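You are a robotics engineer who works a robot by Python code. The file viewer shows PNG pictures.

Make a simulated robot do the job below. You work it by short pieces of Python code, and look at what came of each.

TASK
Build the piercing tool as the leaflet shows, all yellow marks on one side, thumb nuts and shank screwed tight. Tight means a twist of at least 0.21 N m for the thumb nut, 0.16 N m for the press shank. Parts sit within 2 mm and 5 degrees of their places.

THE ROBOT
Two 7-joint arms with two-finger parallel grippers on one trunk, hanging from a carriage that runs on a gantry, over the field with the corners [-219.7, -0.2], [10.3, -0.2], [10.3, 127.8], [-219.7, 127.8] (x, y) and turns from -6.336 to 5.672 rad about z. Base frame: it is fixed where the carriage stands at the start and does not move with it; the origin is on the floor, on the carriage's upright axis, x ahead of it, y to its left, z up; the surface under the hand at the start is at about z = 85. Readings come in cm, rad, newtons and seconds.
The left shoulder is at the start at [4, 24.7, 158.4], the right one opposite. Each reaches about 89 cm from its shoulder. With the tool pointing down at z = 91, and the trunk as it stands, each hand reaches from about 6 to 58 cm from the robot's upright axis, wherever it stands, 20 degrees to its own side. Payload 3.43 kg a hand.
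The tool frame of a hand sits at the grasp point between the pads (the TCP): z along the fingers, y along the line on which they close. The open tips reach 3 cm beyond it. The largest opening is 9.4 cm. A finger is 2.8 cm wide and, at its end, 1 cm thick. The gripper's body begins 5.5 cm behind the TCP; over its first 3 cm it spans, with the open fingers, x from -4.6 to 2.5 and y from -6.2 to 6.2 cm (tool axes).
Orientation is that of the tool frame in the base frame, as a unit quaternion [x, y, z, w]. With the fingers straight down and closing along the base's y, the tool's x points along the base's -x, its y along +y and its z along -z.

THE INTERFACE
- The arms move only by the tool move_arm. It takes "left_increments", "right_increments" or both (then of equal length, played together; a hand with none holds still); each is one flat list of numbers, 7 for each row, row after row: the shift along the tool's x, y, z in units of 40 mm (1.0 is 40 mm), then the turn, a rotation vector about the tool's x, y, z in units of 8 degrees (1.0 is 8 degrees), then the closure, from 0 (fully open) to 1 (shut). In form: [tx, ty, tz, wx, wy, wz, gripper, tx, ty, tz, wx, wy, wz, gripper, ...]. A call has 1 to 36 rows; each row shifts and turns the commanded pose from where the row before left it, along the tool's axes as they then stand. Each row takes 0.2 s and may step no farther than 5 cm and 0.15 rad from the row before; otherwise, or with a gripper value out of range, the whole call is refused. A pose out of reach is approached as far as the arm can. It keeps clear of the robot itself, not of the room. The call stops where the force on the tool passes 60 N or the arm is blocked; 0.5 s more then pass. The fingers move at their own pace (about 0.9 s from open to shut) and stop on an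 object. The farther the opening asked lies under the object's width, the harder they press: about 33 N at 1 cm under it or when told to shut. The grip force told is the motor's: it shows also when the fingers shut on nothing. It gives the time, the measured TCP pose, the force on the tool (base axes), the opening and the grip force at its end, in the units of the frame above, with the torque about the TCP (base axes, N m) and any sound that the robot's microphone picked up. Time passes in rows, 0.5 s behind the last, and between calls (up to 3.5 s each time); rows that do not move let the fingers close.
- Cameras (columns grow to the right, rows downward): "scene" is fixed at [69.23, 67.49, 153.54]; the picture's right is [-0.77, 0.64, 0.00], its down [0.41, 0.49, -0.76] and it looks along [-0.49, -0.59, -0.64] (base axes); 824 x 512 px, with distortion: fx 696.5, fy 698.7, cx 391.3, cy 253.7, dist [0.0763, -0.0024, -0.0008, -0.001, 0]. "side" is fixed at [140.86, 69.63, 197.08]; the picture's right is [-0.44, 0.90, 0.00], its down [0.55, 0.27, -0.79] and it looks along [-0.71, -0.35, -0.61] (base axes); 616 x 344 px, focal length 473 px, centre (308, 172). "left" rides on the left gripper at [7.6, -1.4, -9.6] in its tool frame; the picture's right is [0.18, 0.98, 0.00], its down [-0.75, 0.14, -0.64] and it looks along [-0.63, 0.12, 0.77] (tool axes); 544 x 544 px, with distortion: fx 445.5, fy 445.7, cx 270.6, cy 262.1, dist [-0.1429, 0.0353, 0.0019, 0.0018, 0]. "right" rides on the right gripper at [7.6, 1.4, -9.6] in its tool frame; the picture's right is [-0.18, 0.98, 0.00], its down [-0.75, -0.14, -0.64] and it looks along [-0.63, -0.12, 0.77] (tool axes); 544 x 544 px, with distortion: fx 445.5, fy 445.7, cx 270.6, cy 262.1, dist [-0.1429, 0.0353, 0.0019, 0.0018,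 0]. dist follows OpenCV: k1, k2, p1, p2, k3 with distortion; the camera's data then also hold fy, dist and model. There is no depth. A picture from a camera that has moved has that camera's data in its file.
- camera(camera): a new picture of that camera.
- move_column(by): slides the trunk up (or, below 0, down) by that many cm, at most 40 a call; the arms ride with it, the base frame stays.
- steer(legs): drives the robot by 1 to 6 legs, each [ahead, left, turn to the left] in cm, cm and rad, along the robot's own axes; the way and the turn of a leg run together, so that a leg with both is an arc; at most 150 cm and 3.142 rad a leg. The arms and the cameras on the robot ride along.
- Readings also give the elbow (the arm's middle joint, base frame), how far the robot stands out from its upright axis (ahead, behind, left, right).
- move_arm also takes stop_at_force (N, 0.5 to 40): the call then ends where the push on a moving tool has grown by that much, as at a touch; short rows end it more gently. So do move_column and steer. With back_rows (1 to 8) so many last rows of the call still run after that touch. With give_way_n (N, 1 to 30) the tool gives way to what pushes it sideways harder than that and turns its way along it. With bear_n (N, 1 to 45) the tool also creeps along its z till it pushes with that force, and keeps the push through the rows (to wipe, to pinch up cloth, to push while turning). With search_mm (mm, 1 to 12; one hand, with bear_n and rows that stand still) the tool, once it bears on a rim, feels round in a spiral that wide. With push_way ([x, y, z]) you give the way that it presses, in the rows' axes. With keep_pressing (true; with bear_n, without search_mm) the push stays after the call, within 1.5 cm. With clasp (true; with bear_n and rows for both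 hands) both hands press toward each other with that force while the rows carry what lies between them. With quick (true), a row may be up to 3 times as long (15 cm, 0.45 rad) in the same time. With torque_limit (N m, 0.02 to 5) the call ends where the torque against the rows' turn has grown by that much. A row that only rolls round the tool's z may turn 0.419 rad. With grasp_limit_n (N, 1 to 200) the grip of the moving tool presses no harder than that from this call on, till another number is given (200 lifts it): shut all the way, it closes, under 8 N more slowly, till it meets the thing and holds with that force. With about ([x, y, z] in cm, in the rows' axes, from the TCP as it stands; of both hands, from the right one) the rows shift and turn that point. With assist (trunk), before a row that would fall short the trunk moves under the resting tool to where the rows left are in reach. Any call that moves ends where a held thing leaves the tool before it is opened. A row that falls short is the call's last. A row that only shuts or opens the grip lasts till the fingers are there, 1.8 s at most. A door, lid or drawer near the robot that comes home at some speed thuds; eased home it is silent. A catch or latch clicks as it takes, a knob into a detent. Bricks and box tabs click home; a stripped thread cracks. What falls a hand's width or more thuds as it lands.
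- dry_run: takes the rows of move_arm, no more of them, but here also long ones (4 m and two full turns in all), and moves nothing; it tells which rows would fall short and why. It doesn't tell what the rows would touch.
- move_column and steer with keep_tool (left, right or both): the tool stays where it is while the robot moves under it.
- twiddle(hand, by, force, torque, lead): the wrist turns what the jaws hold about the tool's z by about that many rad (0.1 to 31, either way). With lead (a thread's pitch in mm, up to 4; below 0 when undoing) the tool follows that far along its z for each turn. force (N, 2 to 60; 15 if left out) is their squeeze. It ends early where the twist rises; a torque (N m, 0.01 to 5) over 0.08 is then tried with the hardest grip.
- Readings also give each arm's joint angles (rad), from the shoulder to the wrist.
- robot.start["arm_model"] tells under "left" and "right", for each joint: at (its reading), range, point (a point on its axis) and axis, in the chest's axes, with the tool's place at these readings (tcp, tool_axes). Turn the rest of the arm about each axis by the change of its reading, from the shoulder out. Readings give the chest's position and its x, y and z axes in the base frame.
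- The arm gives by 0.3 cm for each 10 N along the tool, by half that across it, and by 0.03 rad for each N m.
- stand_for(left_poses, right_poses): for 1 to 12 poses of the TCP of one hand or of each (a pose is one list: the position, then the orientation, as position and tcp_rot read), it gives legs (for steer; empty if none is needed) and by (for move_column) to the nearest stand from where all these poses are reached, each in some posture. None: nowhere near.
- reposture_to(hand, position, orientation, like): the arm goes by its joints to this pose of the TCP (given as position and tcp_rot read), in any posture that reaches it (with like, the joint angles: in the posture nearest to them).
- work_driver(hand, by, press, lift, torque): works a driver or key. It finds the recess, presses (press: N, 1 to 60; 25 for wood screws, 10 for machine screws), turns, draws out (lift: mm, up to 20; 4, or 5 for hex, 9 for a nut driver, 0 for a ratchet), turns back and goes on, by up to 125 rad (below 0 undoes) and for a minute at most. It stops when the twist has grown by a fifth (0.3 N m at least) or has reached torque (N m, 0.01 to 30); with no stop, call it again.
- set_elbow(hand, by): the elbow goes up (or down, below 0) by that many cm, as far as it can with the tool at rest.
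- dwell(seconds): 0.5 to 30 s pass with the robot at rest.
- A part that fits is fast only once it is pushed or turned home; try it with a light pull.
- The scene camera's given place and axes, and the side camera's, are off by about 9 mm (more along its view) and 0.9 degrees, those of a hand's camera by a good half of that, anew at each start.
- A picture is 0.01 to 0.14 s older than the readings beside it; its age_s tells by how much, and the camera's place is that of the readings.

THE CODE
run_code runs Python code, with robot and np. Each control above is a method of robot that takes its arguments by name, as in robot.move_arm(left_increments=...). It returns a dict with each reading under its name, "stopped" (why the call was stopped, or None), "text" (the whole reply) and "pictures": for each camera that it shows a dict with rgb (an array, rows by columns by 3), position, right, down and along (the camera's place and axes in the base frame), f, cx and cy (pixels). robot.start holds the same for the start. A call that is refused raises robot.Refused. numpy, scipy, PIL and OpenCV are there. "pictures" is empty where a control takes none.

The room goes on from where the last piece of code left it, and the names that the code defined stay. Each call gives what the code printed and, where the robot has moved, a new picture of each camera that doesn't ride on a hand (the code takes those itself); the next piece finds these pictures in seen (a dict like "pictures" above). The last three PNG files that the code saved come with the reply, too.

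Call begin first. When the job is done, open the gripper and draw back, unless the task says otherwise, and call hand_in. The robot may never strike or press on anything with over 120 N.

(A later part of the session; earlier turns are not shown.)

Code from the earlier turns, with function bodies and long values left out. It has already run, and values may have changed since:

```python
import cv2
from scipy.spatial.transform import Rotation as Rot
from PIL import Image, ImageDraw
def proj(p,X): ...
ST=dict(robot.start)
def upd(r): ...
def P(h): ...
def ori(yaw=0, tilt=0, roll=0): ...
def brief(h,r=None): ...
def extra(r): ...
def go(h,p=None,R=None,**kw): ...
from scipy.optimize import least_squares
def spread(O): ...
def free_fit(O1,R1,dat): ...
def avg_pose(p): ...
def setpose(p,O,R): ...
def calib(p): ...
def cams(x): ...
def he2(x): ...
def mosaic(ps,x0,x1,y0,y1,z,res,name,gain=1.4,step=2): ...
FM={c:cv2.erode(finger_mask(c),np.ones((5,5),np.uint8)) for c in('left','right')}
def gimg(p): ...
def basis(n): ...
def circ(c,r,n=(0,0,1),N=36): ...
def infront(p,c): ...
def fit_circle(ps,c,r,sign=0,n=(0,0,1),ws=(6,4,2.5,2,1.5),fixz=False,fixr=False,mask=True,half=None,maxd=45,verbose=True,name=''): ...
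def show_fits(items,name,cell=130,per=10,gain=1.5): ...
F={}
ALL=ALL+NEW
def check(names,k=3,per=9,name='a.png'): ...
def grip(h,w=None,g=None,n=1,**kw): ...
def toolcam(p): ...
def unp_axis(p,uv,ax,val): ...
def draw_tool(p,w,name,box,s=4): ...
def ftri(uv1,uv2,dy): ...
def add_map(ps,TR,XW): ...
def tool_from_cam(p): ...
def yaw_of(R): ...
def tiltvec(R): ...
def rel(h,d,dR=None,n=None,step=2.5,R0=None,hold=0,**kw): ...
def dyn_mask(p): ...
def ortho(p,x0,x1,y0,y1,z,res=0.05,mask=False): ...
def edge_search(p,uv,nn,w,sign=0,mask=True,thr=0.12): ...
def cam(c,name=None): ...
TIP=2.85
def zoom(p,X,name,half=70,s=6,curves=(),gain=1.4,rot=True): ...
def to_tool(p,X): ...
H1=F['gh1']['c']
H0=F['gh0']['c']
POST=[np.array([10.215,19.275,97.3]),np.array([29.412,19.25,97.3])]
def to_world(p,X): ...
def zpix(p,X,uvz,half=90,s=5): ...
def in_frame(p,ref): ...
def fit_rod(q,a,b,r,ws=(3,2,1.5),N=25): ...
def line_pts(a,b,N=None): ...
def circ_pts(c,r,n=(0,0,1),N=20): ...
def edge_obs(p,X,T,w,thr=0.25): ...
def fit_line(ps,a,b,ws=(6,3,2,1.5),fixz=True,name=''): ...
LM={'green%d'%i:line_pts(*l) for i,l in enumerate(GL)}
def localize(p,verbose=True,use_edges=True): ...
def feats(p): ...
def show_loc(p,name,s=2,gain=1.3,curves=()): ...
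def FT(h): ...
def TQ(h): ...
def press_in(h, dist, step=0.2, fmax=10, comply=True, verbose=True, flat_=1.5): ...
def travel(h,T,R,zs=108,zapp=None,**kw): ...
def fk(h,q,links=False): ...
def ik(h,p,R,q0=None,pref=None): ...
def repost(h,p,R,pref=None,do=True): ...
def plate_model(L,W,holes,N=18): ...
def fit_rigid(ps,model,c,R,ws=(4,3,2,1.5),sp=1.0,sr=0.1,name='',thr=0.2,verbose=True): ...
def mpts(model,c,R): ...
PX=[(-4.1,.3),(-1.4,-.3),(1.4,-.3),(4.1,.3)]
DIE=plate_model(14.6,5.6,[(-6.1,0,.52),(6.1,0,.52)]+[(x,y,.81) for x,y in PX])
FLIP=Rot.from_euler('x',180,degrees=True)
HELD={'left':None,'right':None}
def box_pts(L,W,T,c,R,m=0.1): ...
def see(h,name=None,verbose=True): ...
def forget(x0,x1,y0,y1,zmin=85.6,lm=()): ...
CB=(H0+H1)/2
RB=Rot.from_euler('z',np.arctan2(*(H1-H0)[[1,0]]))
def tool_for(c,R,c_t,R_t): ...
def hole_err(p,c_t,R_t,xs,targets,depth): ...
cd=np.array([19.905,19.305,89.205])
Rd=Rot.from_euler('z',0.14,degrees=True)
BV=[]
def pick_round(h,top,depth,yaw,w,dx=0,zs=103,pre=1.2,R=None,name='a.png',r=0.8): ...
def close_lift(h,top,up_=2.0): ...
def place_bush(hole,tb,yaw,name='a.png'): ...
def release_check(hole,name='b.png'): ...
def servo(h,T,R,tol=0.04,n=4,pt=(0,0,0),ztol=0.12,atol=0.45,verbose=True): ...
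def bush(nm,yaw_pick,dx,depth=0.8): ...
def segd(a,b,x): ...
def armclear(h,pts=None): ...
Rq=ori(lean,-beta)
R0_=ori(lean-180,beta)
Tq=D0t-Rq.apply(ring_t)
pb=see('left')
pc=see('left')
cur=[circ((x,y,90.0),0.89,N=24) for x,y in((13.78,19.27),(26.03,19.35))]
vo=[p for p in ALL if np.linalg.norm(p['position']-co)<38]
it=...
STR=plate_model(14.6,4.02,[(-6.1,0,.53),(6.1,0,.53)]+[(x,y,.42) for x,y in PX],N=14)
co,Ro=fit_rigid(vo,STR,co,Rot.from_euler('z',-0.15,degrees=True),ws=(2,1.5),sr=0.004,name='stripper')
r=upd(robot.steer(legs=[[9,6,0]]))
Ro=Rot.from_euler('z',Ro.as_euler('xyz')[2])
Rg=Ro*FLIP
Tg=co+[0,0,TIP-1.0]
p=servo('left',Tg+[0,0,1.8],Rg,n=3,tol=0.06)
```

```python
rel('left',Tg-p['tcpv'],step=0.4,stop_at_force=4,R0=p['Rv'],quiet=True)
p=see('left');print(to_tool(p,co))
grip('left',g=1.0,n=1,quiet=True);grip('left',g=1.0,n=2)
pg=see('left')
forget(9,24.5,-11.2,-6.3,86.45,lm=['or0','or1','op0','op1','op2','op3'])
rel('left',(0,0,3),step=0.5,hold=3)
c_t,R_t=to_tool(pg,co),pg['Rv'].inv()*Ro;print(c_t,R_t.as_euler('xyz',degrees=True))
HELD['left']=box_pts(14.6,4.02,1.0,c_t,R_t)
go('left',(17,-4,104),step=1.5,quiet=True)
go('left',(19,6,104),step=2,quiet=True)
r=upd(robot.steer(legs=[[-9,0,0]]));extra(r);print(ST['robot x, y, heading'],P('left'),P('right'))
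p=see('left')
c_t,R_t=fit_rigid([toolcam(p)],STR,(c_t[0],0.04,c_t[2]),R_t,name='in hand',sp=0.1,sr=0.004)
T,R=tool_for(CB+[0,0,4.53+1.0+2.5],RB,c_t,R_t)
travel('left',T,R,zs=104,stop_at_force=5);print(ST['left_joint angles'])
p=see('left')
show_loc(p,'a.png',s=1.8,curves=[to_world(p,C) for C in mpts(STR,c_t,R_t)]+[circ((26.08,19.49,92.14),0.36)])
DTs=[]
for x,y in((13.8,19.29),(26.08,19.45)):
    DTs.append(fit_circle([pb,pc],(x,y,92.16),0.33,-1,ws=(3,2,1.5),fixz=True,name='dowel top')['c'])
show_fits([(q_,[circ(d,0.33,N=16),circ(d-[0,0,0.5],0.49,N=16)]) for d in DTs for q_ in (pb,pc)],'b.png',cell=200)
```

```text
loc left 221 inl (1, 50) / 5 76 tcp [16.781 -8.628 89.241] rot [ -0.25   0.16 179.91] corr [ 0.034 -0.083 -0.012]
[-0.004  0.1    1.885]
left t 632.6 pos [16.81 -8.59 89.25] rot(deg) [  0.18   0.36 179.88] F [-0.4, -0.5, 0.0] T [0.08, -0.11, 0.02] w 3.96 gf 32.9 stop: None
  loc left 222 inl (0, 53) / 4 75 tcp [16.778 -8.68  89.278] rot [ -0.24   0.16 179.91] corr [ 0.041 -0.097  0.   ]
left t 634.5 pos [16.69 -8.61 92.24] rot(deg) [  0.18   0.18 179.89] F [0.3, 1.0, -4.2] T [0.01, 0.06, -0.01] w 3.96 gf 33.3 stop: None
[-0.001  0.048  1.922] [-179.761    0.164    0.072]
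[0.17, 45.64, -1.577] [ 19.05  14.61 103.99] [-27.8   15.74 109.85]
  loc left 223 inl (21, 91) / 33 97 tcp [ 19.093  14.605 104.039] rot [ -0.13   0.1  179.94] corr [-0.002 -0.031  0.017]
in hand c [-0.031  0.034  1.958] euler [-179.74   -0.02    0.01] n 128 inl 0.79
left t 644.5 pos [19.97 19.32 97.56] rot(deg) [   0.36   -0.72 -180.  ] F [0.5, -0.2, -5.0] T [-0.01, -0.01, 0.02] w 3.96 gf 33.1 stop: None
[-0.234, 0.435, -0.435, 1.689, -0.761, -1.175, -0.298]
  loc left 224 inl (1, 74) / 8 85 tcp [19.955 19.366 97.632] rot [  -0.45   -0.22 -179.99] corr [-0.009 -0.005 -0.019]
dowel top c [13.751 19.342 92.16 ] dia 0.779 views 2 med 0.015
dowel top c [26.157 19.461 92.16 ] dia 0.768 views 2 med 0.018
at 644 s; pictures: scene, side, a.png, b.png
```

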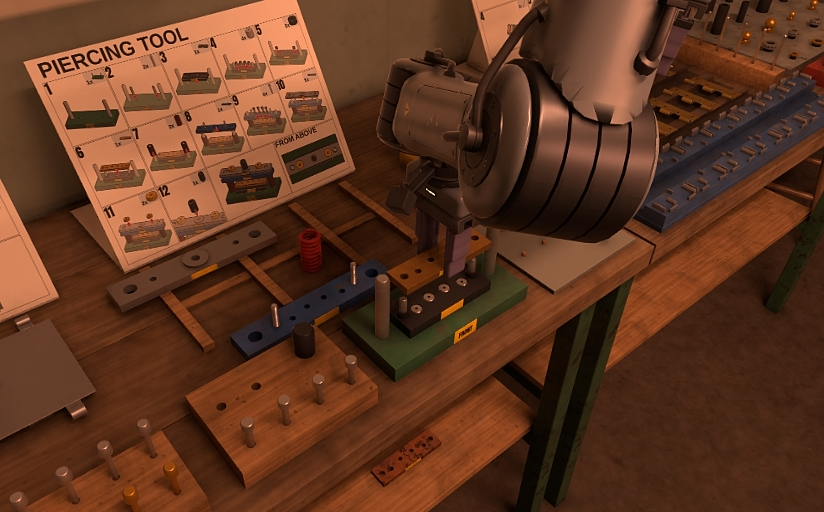

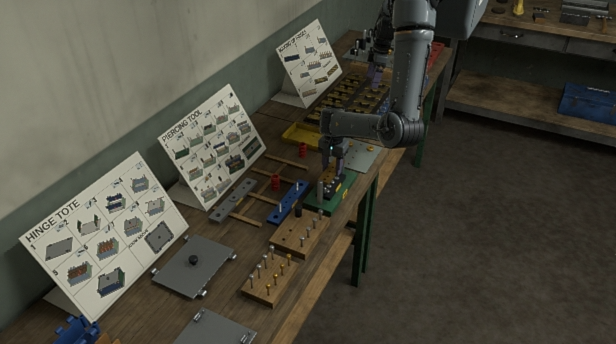

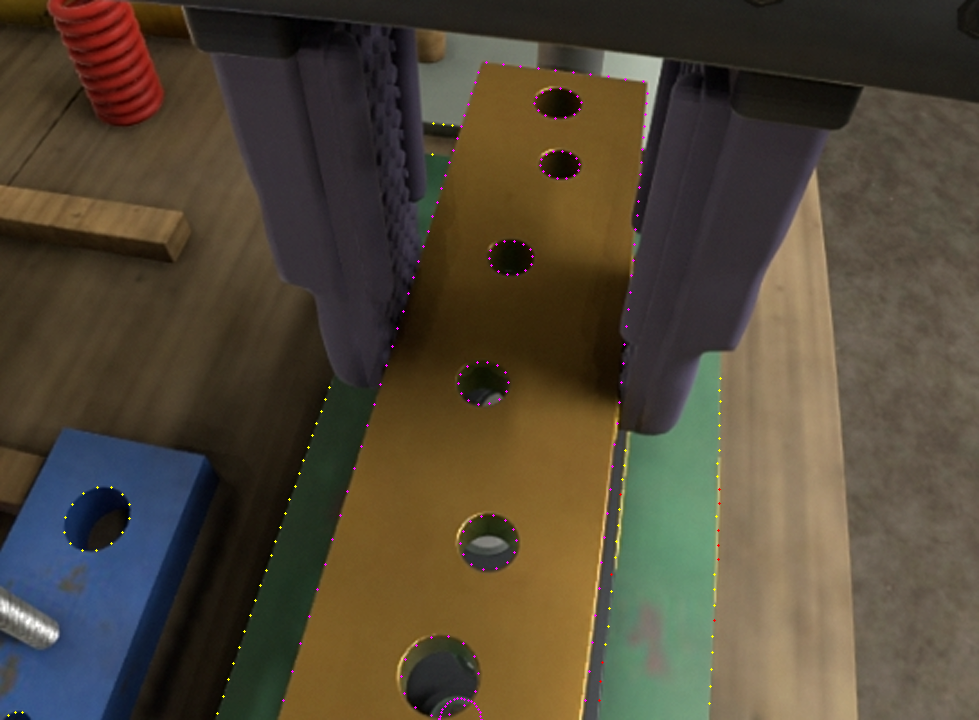

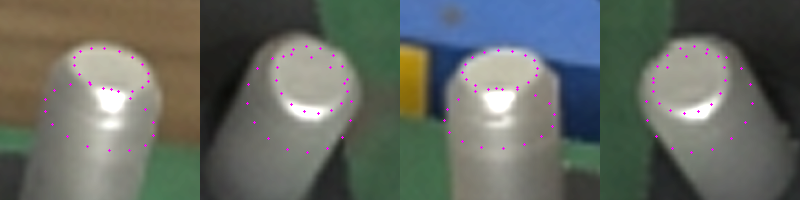

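```python
DT=[np.array([13.75,19.30,92.15]),np.array([26.15,19.45,92.15])]
Rm_=Rot.from_euler('z',0.7,degrees=True)
T,R=tool_for((DT[0]+DT[1])/2+[0,0,1.0+0.4],Rm_,c_t,R_t)
p=servo('left',T,R,n=4,atol=0.35);hole_err(p,c_t,R_t,(-6.1,6.1),DT,1.0)
a=zoom(p,DT[1],None,half=40,s=5,curves=[circ(DT[1],0.34,N=20)],gain=1.8)
okk=press_in('left',1.3,step=0.19,fmax=0.5)
p=see('left');hole_err(p,c_t,R_t,(-6.1,6.1),DT,1.0)
show_loc(p,'a.png',s=1.8);Image.fromarray(a).save('b.png')
```

```text
servo err [ 0.026  0.053 -2.123] ang [0.19 0.21 0.7 ] inl (1, 73)
  servo err [ 0.225 -0.043  0.06 ] ang [0.13 0.24 0.26] inl (1, 66)
  servo err [ 0.033 -0.011  0.146] ang [-0.26 -0.15  0.29] inl (0, 69)
  servo err [-0.044  0.074 -0.031] ang [ 0.03  0.08 -0.12] inl (1, 68)
  servo err [-0.03   0.068 -0.058] ang [ 0.01  0.07 -0.1 ] inl (0, 63)
   hole-target [ 0.134 -0.079  0.451]
   hole-target [-0.067 -0.058  0.466]
   down 0.19 [20.05 19.32 95.41] F [-0.7 -0.1 -4.7] T [ 0.03  0.01 -0.01]
   down 0.38 [19.89 19.29 95.2 ] F [ 0.3  0.4 -3.5] T [-0.01 -0.01 -0.01]
   down 0.57 [20.06 19.4  95.01] F [ 0.1 -0.3 -4.1] T [-0.02  0.01  0.01]
   down 0.76 [19.92 19.33 94.91] F [ 0.3  0.  -3.9] T [ 0.03  0.01 -0.03]
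   down 0.95 [20.09 19.53 94.69] F [ 0.8  0.1 -4.3] T [-0.02  0.01 -0.02]
   down 1.14 [19.99 19.38 94.52] F [ 0.5 -0.2 -3.7] T [-0.01  0.03  0.01]
   down 1.30 [19.92 19.53 94.33] F [-0.2 -0.5 -4. ] T [ 0.    0.01 -0.04]
  loc left 230 inl (1, 57) / 2 79 tcp [20.024 19.452 94.334] rot [  -0.29   -0.14 -179.16] corr [ 0.026 -0.016  0.013]
   hole-target [ 0.151  0.018 -0.786]
   hole-target [-0.05   0.046 -0.762]
at 653 s; pictures: scene, side, a.png, b.png
```

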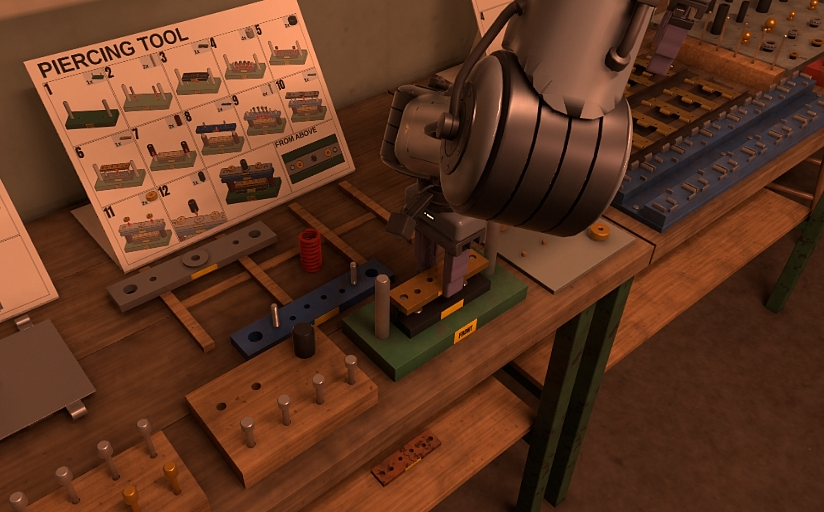

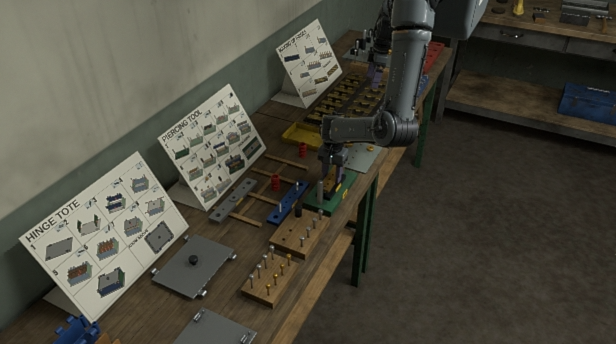

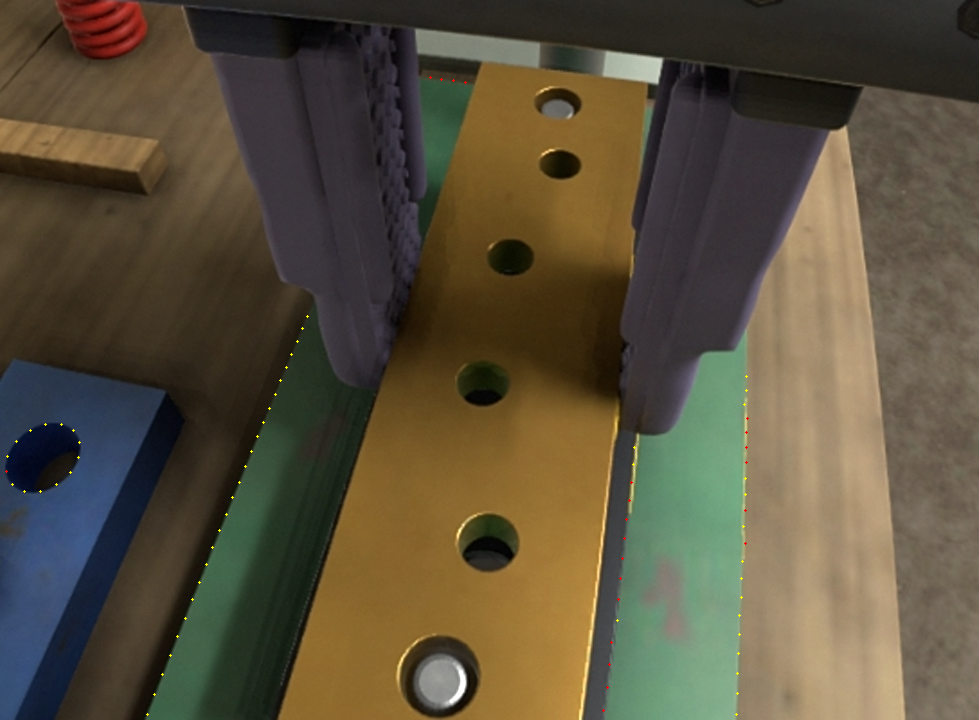

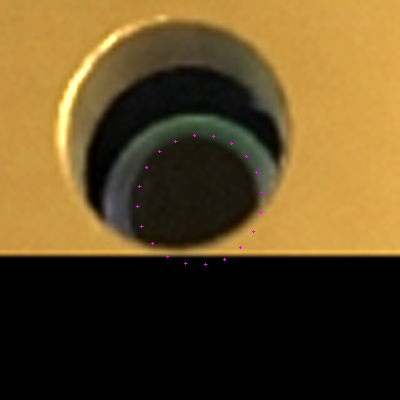

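```python
for k in [k for k in LM if k.startswith('bore')]: LM.pop(k)
T,R=tool_for(np.array([19.83,19.27,91.45]),RB,c_t,R_t)
p=servo('left',T,R,n=3,atol=0.3);brief('left')
okk=press_in('left',0.9,step=0.15,fmax=-0.5,flat_=3)
p=see('left');hole_err(p,c_t,R_t,(-6.1,6.1),[H0+[0,0,2.4],H1+[0,0,2.4]],1.0)
```

```text
servo err [-0.171 -0.141 -0.927] ang [ 0.04  0.12 -0.91] inl (2, 58)
  servo err [-0.056 -0.014 -0.087] ang [-0.03  0.08 -0.34] inl (0, 50)
  servo err [0.012 0.026 0.075] ang [-0.02  0.14  0.13] inl (1, 53)
left t 654.2 pos [19.84 19.27 93.35] rot(deg) [ -0.18   0.18 179.77] F [0.2, 0.7, -4.9] T [0.03, 0.03, 0.0] w 3.96 gf 33.3 stop: None
   down 0.15 [19.82 19.24 93.17] F [-0.1  0.3 -4.6] T [-0.01  0.05  0.  ]
   down 0.30 [19.94 19.16 93.03] F [ 0.1  1.  -4.3] T [0.04 0.01 0.01]
   down 0.45 [19.94 19.16 93.01] F [0.2 0.6 0.3] T [0.   0.15 0.02]
  loc left 234 inl (0, 67) / 1 78 tcp [19.899 19.278 92.968] rot [ -0.19   0.14 179.93] corr [-0.013  0.057 -0.015]
   hole-target [ 0.043 -0.019  0.007]
   hole-target [ 0.048 -0.02  -0.016]
at 657 s; pictures: scene, side
```

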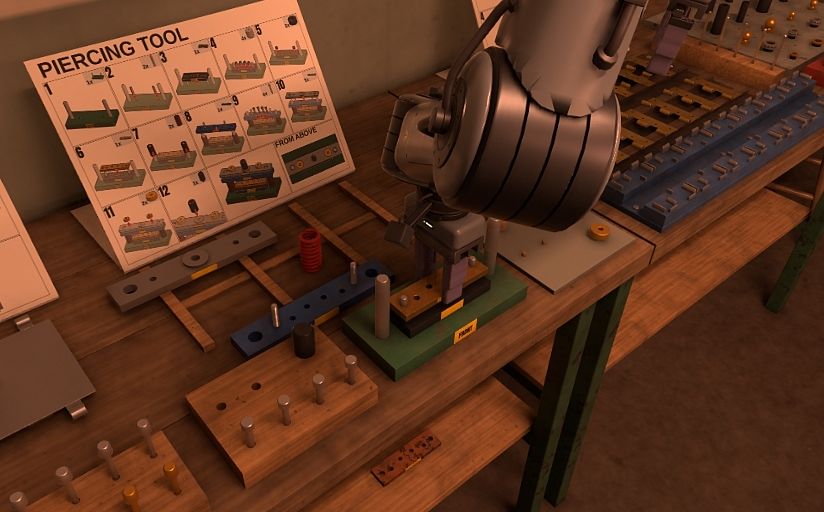

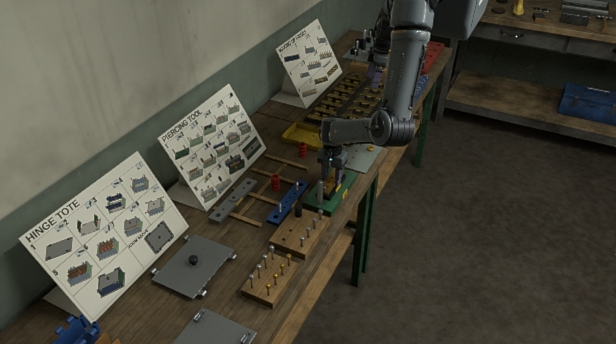

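```python
grip('left',5.2,n=2,quiet=True);HELD['left']=None
rel('left',(0,0,3),step=0.8,stop_at_force=5,quiet=True);pa=see('left',verbose=False)
go('left',(20,19.3,103.5),quiet=True,step=2);grip('left',9.4,quiet=True);pb=see('left',verbose=False)
go('left',(20,20,103.5),ori(-100),quiet=True);pc=see('left',verbose=False)
cs2,Rs2=fit_rigid([pa,pb,pc],STR,(19.85,19.25,91.0),RB,ws=(3,2,1.5),sr=0.006,name='stripper placed')
cd2,Rd2=fit_rigid([pc,pa,pb],{k:DIE[k] for k in('e1',)},cd,Rd,ws=(3,2,1.5),sr=0.003,sp=0.1,name='die front edge')
LM.pop('die_e0',None);LM.pop('die_e2',None);LM.pop('die_e3',None)
for k in('e0','e1','h2','h3','h4','h5'): LM['str_'+k]=(cs2+Rs2.apply(STR[k][0]),Rs2.apply(STR[k][1]))
def redmask(p):
    im=p['rgb'].astype(float);return ((im[...,0]>1.9*im[...,1]+4)&(im[...,0]>25)).astype(np.uint8)
def sil_pts(p,c,z0,z1,r):
    C=np.vstack([circ((c[0],c[1],z),r,N=48) for z in(z0,z1)]);return cv2.convexHull(proj(p,C).astype(np.float32))
def fit_spring(ps,c,z0,z1,r=1.36,fix0=True,name=''):
    data=[]
    for p in ps:
        if not infront(p,(c[0],c[1],z1)) or np.linalg.norm(p['position']-[c[0],c[1],z1])>36: continue
        h=sil_pts(p,c,z0,z1,r+0.55);roi=np.zeros((544,544),np.uint8);cv2.fillConvexPoly(roi,h.astype(np.int32),1)
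        fm=dyn_mask(p) if 'w' in p else FM[p['cam']]
        if h.min()<2 or h.max()>541 or (fm[roi>0]==0).mean()>0.02: continue
        m=redmask(p)*roi;cs,_=cv2.findContours(m,cv2.RETR_EXTERNAL,cv2.CHAIN_APPROX_NONE)
        if not cs: continue
        hull=cv2.convexHull(max(cs,key=cv2.contourArea))[:,0].astype(float)
        t=np.linspace(0,2*np.pi,32,endpoint=False);dirs=np.c_[np.cos(t),np.sin(t)]
        data.append((p,dirs,(hull@dirs.T).max(0)+0.3))
    def f(x):
        out=[]
        for p,dirs,sup in data:
            C=np.vstack([circ((x[0],x[1],z+sg*0.2),x[3]-0.2+0.2*np.cos(a),N=48)+[0,0,-sg*0.2*np.sin(a)] for z,sg in((z0,1),(x[2],-1)) for a in(0,0.5,1.0,1.5)])
            out.append((proj(p,C)@dirs.T).max(0)-sup)
        return np.concatenate(out)
    s=least_squares(f,[c[0],c[1],z1,r],loss='cauchy',f_scale=1.0,diff_step=1e-5)
    print(name,s.x,'views',len(data),'med',np.median(abs(s.fun)).round(2));return s.x,[d[0] for d in data]
SP0,u0=fit_spring(ALL+BV,(4.7,-0.1),85.13,91,name='spring0');SP1,u1=fit_spring(ALL,(27.6,0.3),85.13,91,name='spring1')
show_fits([(p,[circ((s[0],s[1],s[2]-.2),s[3],N=24),circ((s[0],s[1],85.33),s[3],N=24)]) for s,u in((SP0,u0),(SP1,u1)) for p in (u*5)[:5]],'a.png',cell=220,per=5)
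```

```text
stripper placed c [19.874 19.266 91.036] euler [-0.01 -0.07 -0.11] n 460 inl 0.89
die front edge c [19.905 19.274 89.337] euler [0.02 0.04 0.  ] n 97 inl 0.89
spring0 [ 4.541 -0.131 91.08   1.485] views 4 med 0.46
spring1 [27.318  0.343 91.051  1.503] views 3 med 0.42
at 666 s; pictures: scene, side, a.png
```

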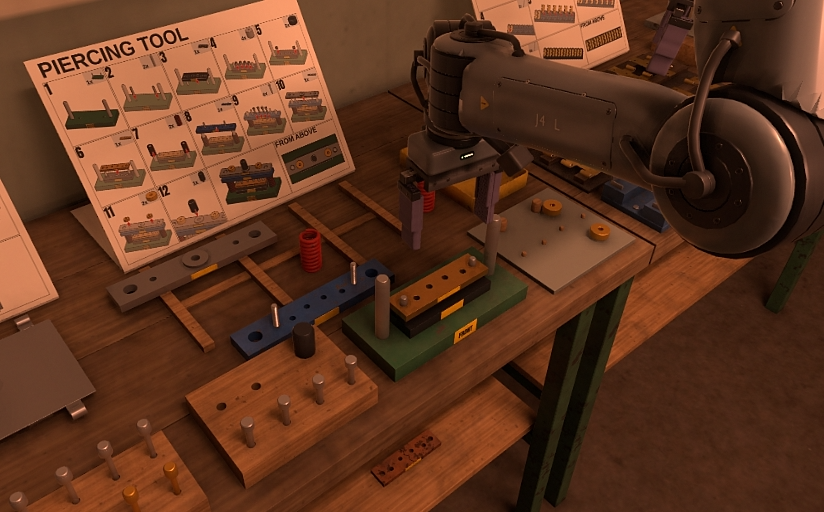

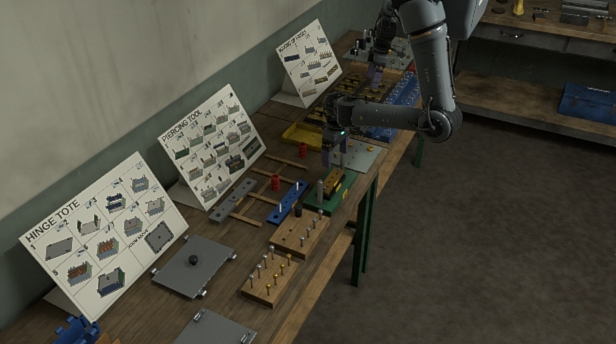

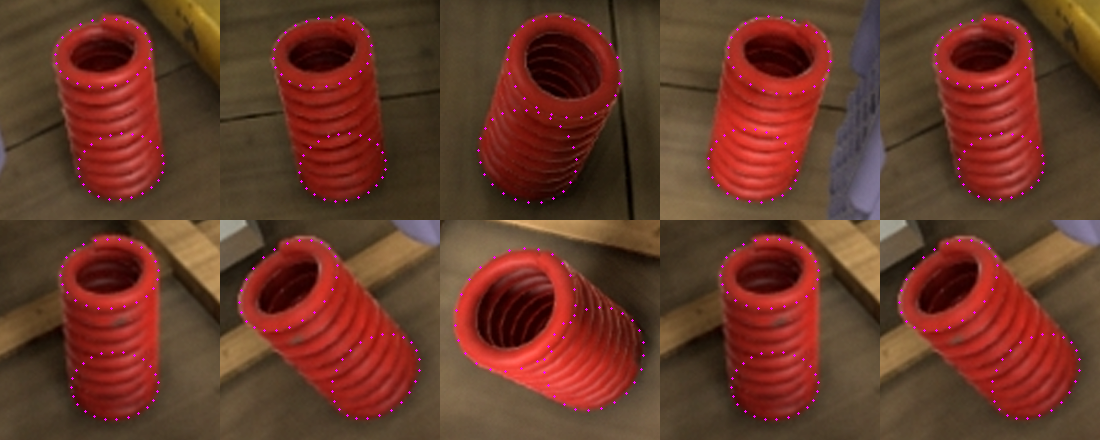

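```python
def spring_pick(S):
    top=np.array([S[0],S[1],91.1])
    p=pick_round('left',top,2.3,-180,4.2,zs=104)
    pg,t=close_lift('left',top,3.0)
    p=see('left',verbose=False);q=toolcam(p)
    t=np.array([t[0],0.04,t[2]])
    zoom(q,t+[0,0,2],'c.png',half=90,s=3,curves=[circ(t+[0,0,.25],1.5,N=30),circ(t+[0,0,.25],0.97,N=30),circ(t+[0,0,5.75],1.5,N=30)],gain=1.5)
    return t
def spring_over(t,post):
    bot=t+[0,0,6.0];R=ori(-180)
    go('left',(P('left')[0],P('left')[1],109),quiet=True,step=2)
    travel('left',post+[0,0,2.0]-R.apply(bot),R,zs=109,stop_at_force=4)
    p=servo('left',post+[0,0,0.6],R,pt=bot,n=3,tol=0.06)
    zoom(p,post,'a.png',half=80,s=3.5,curves=[circ(post,0.68,N=20),circ(post-[0,0,3],0.9,N=20),to_world(p,circ(bot-[0,0,.25],1.5,N=30))],gain=1.5)
    return bot
t=spring_pick(SP1)
bot=spring_over(t,POST[1])
```

```text
left t 673.8 pos [27.29  0.38 96.14] rot(deg) [   0.18   -0.18 -179.89] F [0.2, 0.2, 0.1] T [-0.02, -0.01, 0.0] w 4.28 gf 0.2 stop: None
  above: err [ 0.019  0.043 -0.028] (16, 56)
  down: err [-0.06  -0.035 -0.034] (9, 34) F [0.5 0.2 0.2]
left t 678.3 pos [27.45  0.33 91.59] rot(deg) [  -0.36    0.18 -179.88] F [-0.6, 0.1, 0.6] T [0.0, 0.0, 0.01] w 2.99 gf 33.4 stop: None
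  part in tool at grasp [-0.075  0.012  0.608]
left t 680.4 pos [27.36  0.37 94.62] rot(deg) [  -0.36    0.18 -179.88] F [-0.2, -1.0, -1.4] T [-0.03, 0.01, 0.0] w 2.99 gf 32.8 stop: None
left t 687.3 pos [ 29.2   19.19 105.99] rot(deg) [  0.18  -0.18 179.66] F [0.2, -0.3, -0.8] T [0.01, 0.0, -0.02] w 2.99 gf 32.8 stop: None
  servo err [ 0.189  0.153 -1.399] ang [-0.04 -0.1   0.23] inl (29, 201)
  servo err [-0.062  0.003 -0.016] ang [-0.07 -0.13  0.25] inl (30, 208)
  servo err [-0.06   0.021 -0.073] ang [-0.06 -0.1   0.27] inl (28, 199)
  servo err [-0.054  0.006 -0.071] ang [-0.07 -0.11  0.26] inl (29, 207)
at 689 s; pictures: scene, side, c.png, a.png
```

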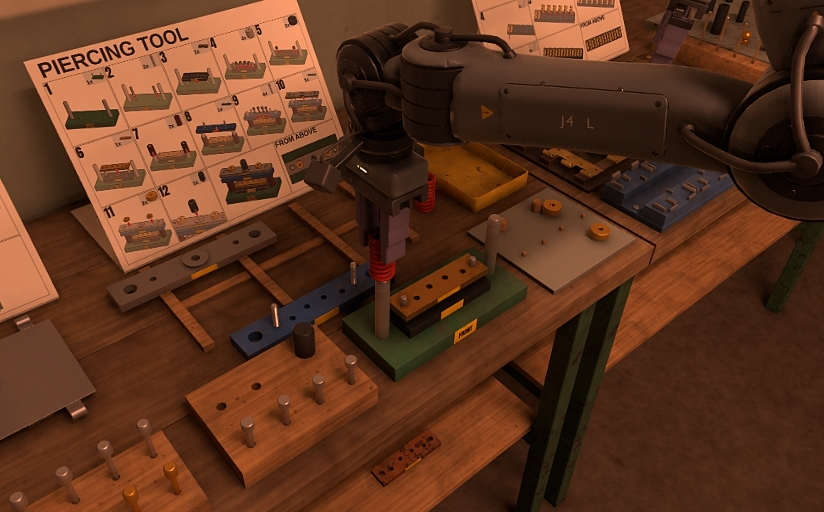

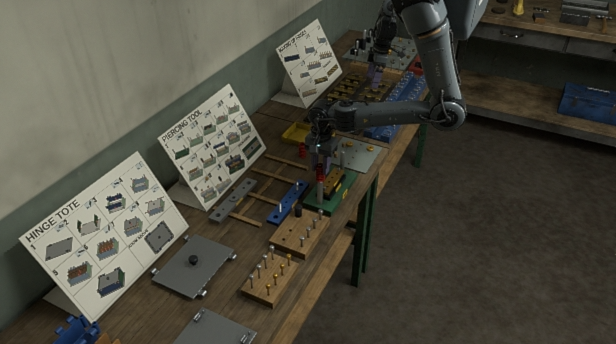

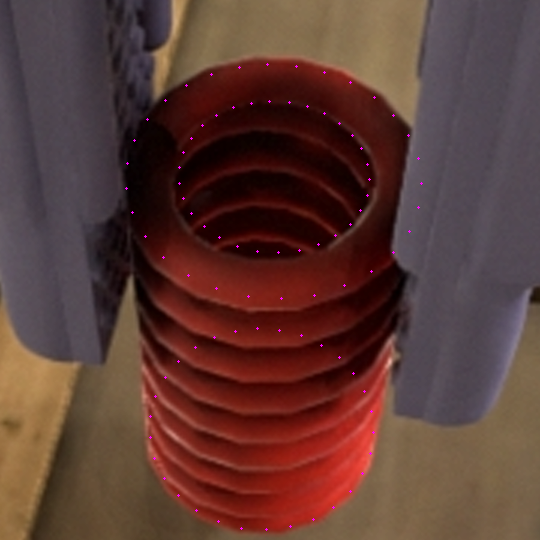

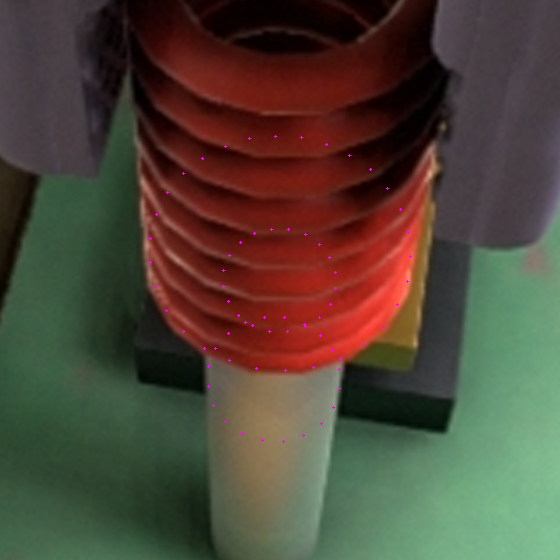

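```python
def slide_down(h,zend,fmax=4,step=0.5,base=0,centre=None):
    while P(h)[2]>zend+0.15:
        s=min(step,P(h)[2]-zend);f=FT(h);lat=np.zeros(2)
        if np.hypot(*f[:2])>1.8: lat=np.clip(f[:2]*0.012,-0.06,0.06)
        r=rel(h,(lat[0],lat[1],-s),hold=2,quiet=True)
        if r['stopped'] or FT(h)[2]>fmax: brief(h);return False
    brief(h);return True
def spring_down(bot,post):
    okk=press_in('left',1.5,step=0.3,fmax=3,verbose=False);brief('left')
    if okk: okk=slide_down('left',87.615+bot[2]+0.5,fmax=3,step=0.6)
    if okk: press_in('left',0.9,step=0.15,fmax=1.5,verbose=False)
    brief('left');p=see('left');print('bottom',to_world(p,bot))
    return to_world(p,bot)[2]<87.8
seated=spring_down(bot,POST[1])
if seated:
    grip('left',4.0,n=2,quiet=True);rel('left',(0,0,8),step=1.2,stop_at_force=5)
    p=see('left');zoom(p,POST[1]-[0,0,5],'a.png',half=100,s=3,curves=[circ((29.41,19.25,93.35),1.5,N=30)])
```

```text
left t 693.0 pos [ 29.54  19.26 103.15] rot(deg) [  0.18  -0.18 179.66] F [0.5, 0.1, -1.3] T [0.01, 0.0, -0.02] w 2.99 gf 33.1 stop: None
left t 703.5 pos [29.49 19.15 94.86] rot(deg) [ -0.36  -0.72 179.77] F [-0.7, 0.9, -2.3] T [-0.01, -0.02, -0.02] w 2.99 gf 32.4 stop: None
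left t 708.0 pos [29.53 19.3  94.11] rot(deg) [  0.18  -0.36 179.66] F [-0.7, 0.1, 5.6] T [-0.01, 0.09, -0.02] w 2.99 gf 33.0 stop: None
  loc left 248 inl (9, 102) / 14 108 tcp [29.525 19.35  94.18 ] rot [  0.24   0.06 179.71] corr [-0.006 -0.008  0.041]
bottom [29.443 19.339 87.573]
left t 713.0 pos [ 29.41  19.18 102.04] rot(deg) [  0.18  -0.18 179.54] F [-0.1, -0.2, 1.3] T [-0.02, 0.0, -0.03] w 3.96 gf 0.0 stop: None
  loc left 249 inl (20, 317) / 41 342 tcp [ 29.515  19.312 102.033] rot [  0.2    0.11 179.61] corr [-0.006  0.081 -0.029]
at 713 s; pictures: scene, side, a.png
```

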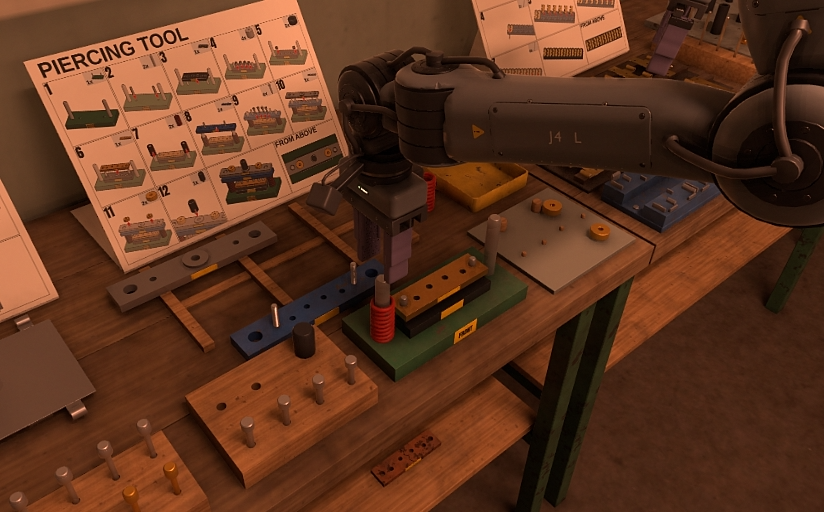

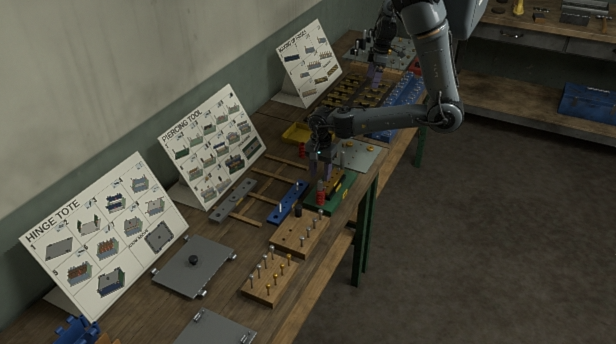

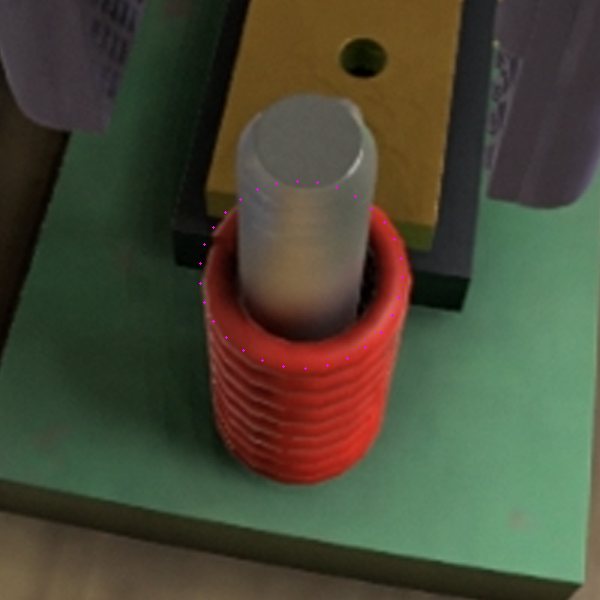

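```python
go('left',(29.4,19,105),quiet=True)
t=spring_pick(SP0)
bot=spring_over(t,POST[0])
```

```text
left t 721.5 pos [ 4.32 -0.14 96.36] rot(deg) [   0.      0.   -179.89] F [-0.1, -0.2, -1.1] T [0.0, 0.02, -0.01] w 4.18 gf 0.1 stop: None
  above: err [-0.064  0.012 -0.071] (33, 21)
  down: err [ 0.056 -0.118  0.03 ] (8, 19) F [-0.3 -0.9  0.7]
left t 727.5 pos [ 4.4  -0.18 91.71] rot(deg) [   0.      0.   -179.89] F [-0.2, 0.2, 0.7] T [-0.03, 0.0, 0.02] w 2.99 gf 33.2 stop: None
  part in tool at grasp [0.09  0.077 0.543]
left t 729.6 pos [ 4.44 -0.09 94.53] rot(deg) [   0.18    0.   -179.89] F [-0.4, 1.2, -1.7] T [0.01, 0.02, -0.02] w 2.99 gf 33.0 stop: None
left t 735.4 pos [ 10.06  19.31 105.91] rot(deg) [   0.      0.18 -179.89] F [-0.9, 0.0, -1.5] T [-0.01, 0.01, -0.04] w 2.99 gf 33.2 stop: None
  servo err [-0.01  -0.083 -1.46 ] ang [-0.11 -0.   -0.16] inl (46, 103)
  servo err [ 0.028 -0.026 -0.052] ang [-0.13 -0.   -0.14] inl (43, 103)
at 736 s; pictures: scene, side, c.png, a.png
```

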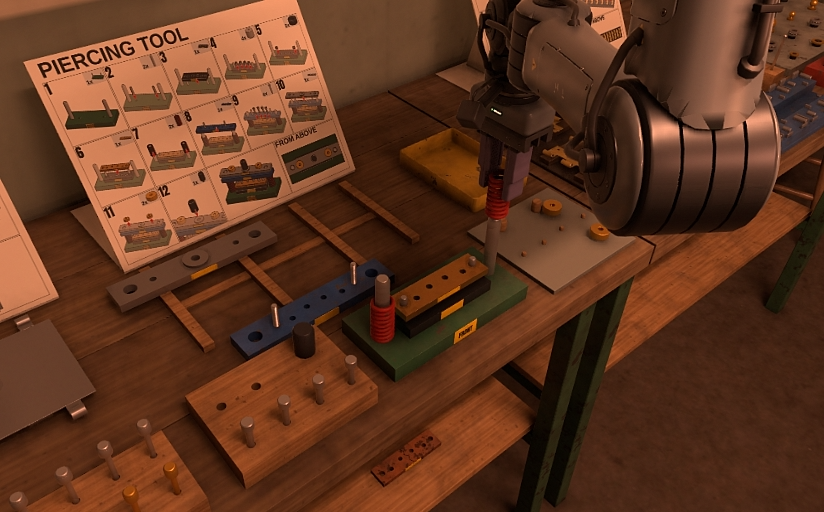

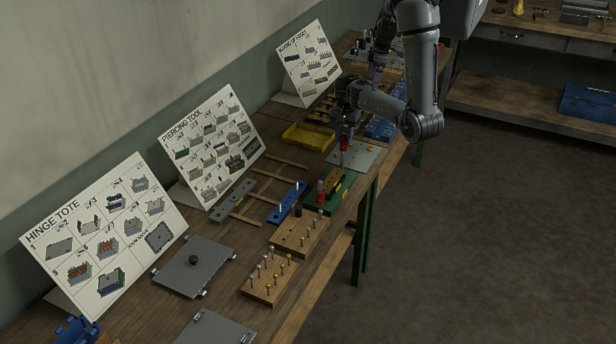

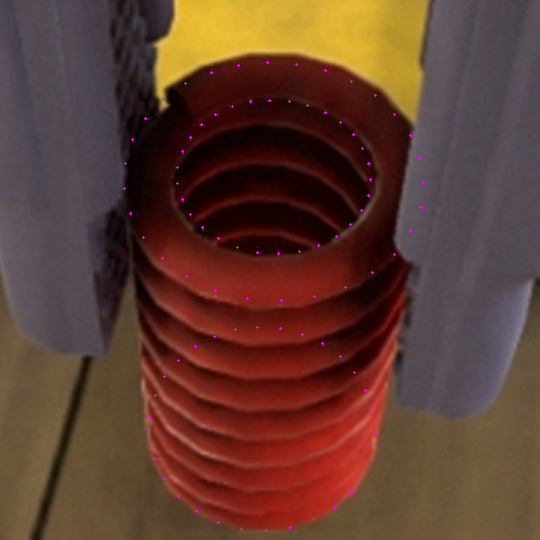

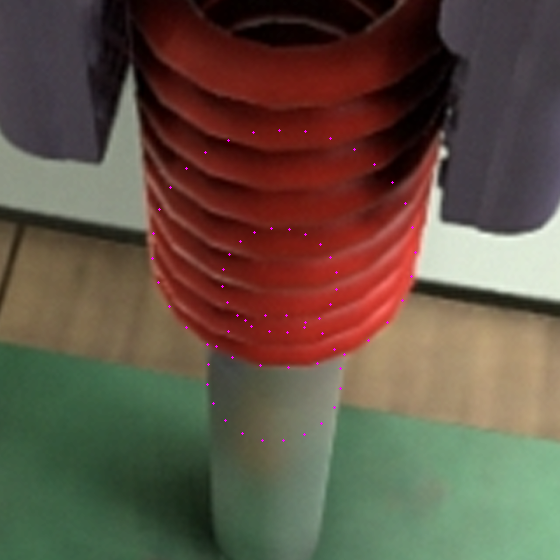

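```python
seated=spring_down(bot,POST[0])
if seated:
    rel('left',(0,0,0.12),quiet=True)
    grip('left',4.0,n=2,quiet=True);rel('left',(0,0,9),step=1.2,stop_at_force=5)
    p=see('left');zoom(p,POST[0]-[0,0,5],'a.png',half=100,s=2.5,curves=[circ((10.215,19.275,93.35),1.5,N=30)])
BLU=plate_model(24.03,4.63,[(-9.6,0,.915),(9.6,0,.915)]+[(x,y,.41) for x,y in PX],N=14)
cb,Rb_=fit_rigid(ALL,BLU,(32.104,8.467,86.72),Rot.from_euler('z',0.77,degrees=True),ws=(2,1.5),sr=0.004,name='blue')
fit_line(ALL,(33.6,-1,86.33),(33.6,5.5,86.33),fixz=False,name='rail -x edge')
```

```text
left t 740.5 pos [ 10.16  19.45 103.01] rot(deg) [   0.      0.18 -179.89] F [0.0, 0.5, -1.6] T [0.0, 0.03, 0.03] w 2.99 gf 32.8 stop: None
left t 750.6 pos [10.07 19.43 94.78] rot(deg) [   0.      0.18 -179.89] F [0.7, 0.6, -1.2] T [-0.02, 0.0, 0.0] w 2.99 gf 32.9 stop: None
left t 756.0 pos [10.05 19.4  94.21] rot(deg) [   0.18    0.36 -179.88] F [1.5, 1.7, 7.1] T [0.08, -0.07, 0.0] w 2.99 gf 33.3 stop: None
  loc left 261 inl (2, 84) / 3 101 tcp [10.156 19.381 94.166] rot [   0.17   -0.13 -179.84] corr [ 0.039 -0.019 -0.03 ]
bottom [10.261 19.36  87.624]
left t 761.5 pos [ 10.03  19.47 102.86] rot(deg) [   0.      0.18 -179.89] F [0.9, 0.4, 0.0] T [0.01, -0.02, -0.01] w 3.99 gf 0.1 stop: None
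  loc left 262 inl (24, 101) / 32 108 tcp [ 10.11   19.528 102.817] rot [   0.09    0.01 -179.83] corr [ 0.047  0.054 -0.013]
blue c [32.103  8.472 86.725] euler [-0.01 -0.04  0.78] n 2856 inl 0.97
rail -x edge [34.    -1.    86.263] [34.003  5.5   86.267] 192 med 0.009
at 762 s; pictures: scene, side, a.png
```

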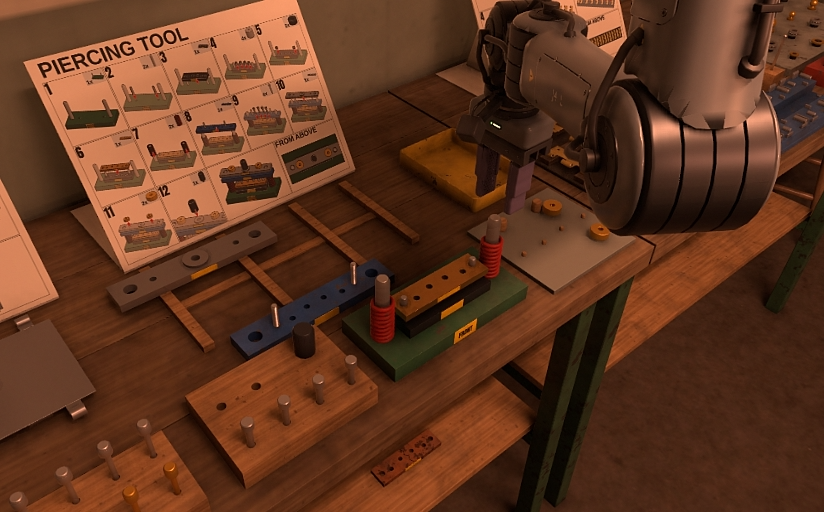

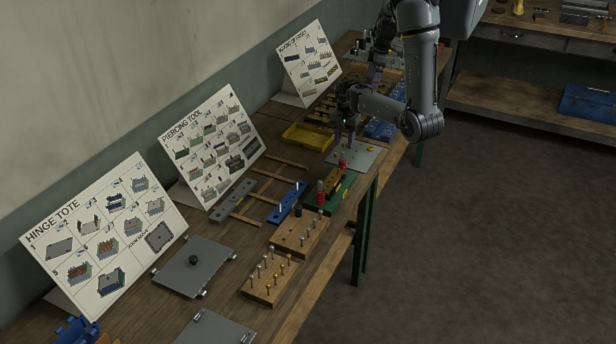

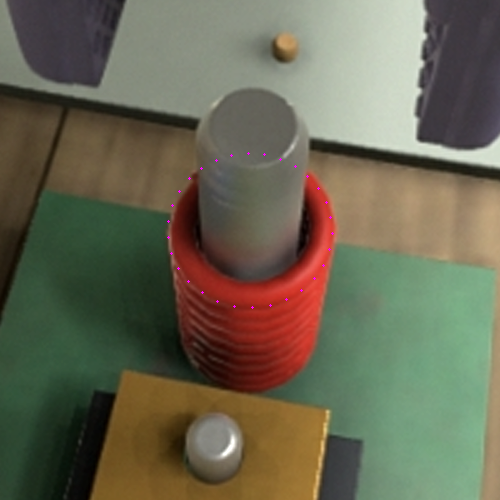

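```python
go('left',(10.1,19.4,105),quiet=True)
grip('left',5.8,quiet=True)
Rb_=Rot.from_euler('z',0.78,degrees=True);Rg=Rb_*FLIP;Tg=cb+[0,0,TIP-1.4]
go('left',(20,10,105),Rg,quiet=True)
travel('left',Tg+[0,0,4],Rg,zs=105,stop_at_force=5);print(ST['left_joint angles'])
p=servo('left',Tg+[0,0,2.0],Rg,n=3,tol=0.06,atol=0.35)
rel('left',Tg-p['tcpv'],step=0.4,stop_at_force=4,R0=p['Rv'],quiet=True)
p=servo('left',Tg,Rg,n=2,tol=0.08,ztol=0.1,atol=0.5);print(to_tool(p,cb))
grip('left',g=1.0,n=1,quiet=True);grip('left',g=1.0,n=2)
pg=see('left')
forget(19.8,44.5,5.8,11.2,86.45,lm=['bl0','bl1','bp0','bp1','bp2','bp3'])
rel('left',(0,0,1.0),step=0.2,hold=3)
rel('left',(0,0,2.5),step=0.5,hold=3)
c_t,R_t=to_tool(pg,cb),pg['Rv'].inv()*Rb_;print(c_t,R_t.as_euler('xyz',degrees=True))
HELD['left']=box_pts(24,4.63,1.6,c_t,R_t)
p=see('left')
c_t,R_t=fit_rigid([toolcam(p)],BLU,(c_t[0],0.04,c_t[2]),R_t,name='in hand',sp=0.1,sr=0.01)
show_loc(p,'a.png',s=1.8,curves=[to_world(p,C) for C in mpts(BLU,c_t,R_t) if infront(p,to_world(p,C).mean(0))])
```

```text
left t 771.3 pos [32.12  8.38 92.42] rot(deg) [   0.18   -0.18 -179.31] F [-0.2, 0.1, -1.1] T [0.01, 0.04, 0.0] w 5.76 gf 0.0 stop: None
[-0.066, 0.052, 0.175, 1.251, -0.162, -1.19, -1.573]
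  servo err [-0.01   0.154 -2.134] ang [0.07 0.13 0.07] inl (19, 65)
  servo err [-0.124  0.053 -0.071] ang [0.08 0.16 0.09] inl (13, 41)
  servo err [ 0.035 -0.026 -0.064] ang [0.07 0.15 0.06] inl (13, 45)
  servo err [ 0.123 -0.012 -0.066] ang [0.1  0.08 0.07] inl (6, 42)
  servo err [ 0.111 -0.018 -0.098] ang [0.11 0.08 0.05] inl (5, 42)
  servo err [-0.066 -0.058 -0.006] ang [0.06 0.11 0.07] inl (7, 33)
[-0.07   0.055  1.456]
left t 776.8 pos [32.13  8.53 88.19] rot(deg) [   0.18    0.   -179.2 ] F [-0.6, -0.1, 0.1] T [0.05, -0.34, 0.16] w 4.57 gf 33.2 stop: None
  loc left 269 inl (8, 40) / 13 62 tcp [32.155  8.517 88.179] rot [  -0.01   -0.11 -179.18] corr [-0.006 -0.044  0.021]
left t 779.3 pos [32.22  8.48 89.21] rot(deg) [   0.18    0.   -179.54] F [-0.6, -0.2, -13.9] T [-0.03, -0.02, 0.04] w 4.57 gf 32.6 stop: None
left t 780.9 pos [32.21  8.53 91.73] rot(deg) [   0.18   -0.18 -179.43] F [0.3, 0.3, -13.6] T [-0.02, 0.01, -0.02] w 4.57 gf 32.9 stop: None
[-0.056  0.044  1.454] [-179.988   -0.109    0.038]
  loc left 270 inl (17, 10) / 27 10 tcp [32.185  8.557 91.68 ] rot [  -0.03   -0.12 -179.33] corr [-0.009  0.033  0.017]
in hand c [-0.05   0.04   1.486] euler [-179.88   -0.37    0.11] n 102 inl 0.80
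at 781 s; pictures: scene, side, a.png
```

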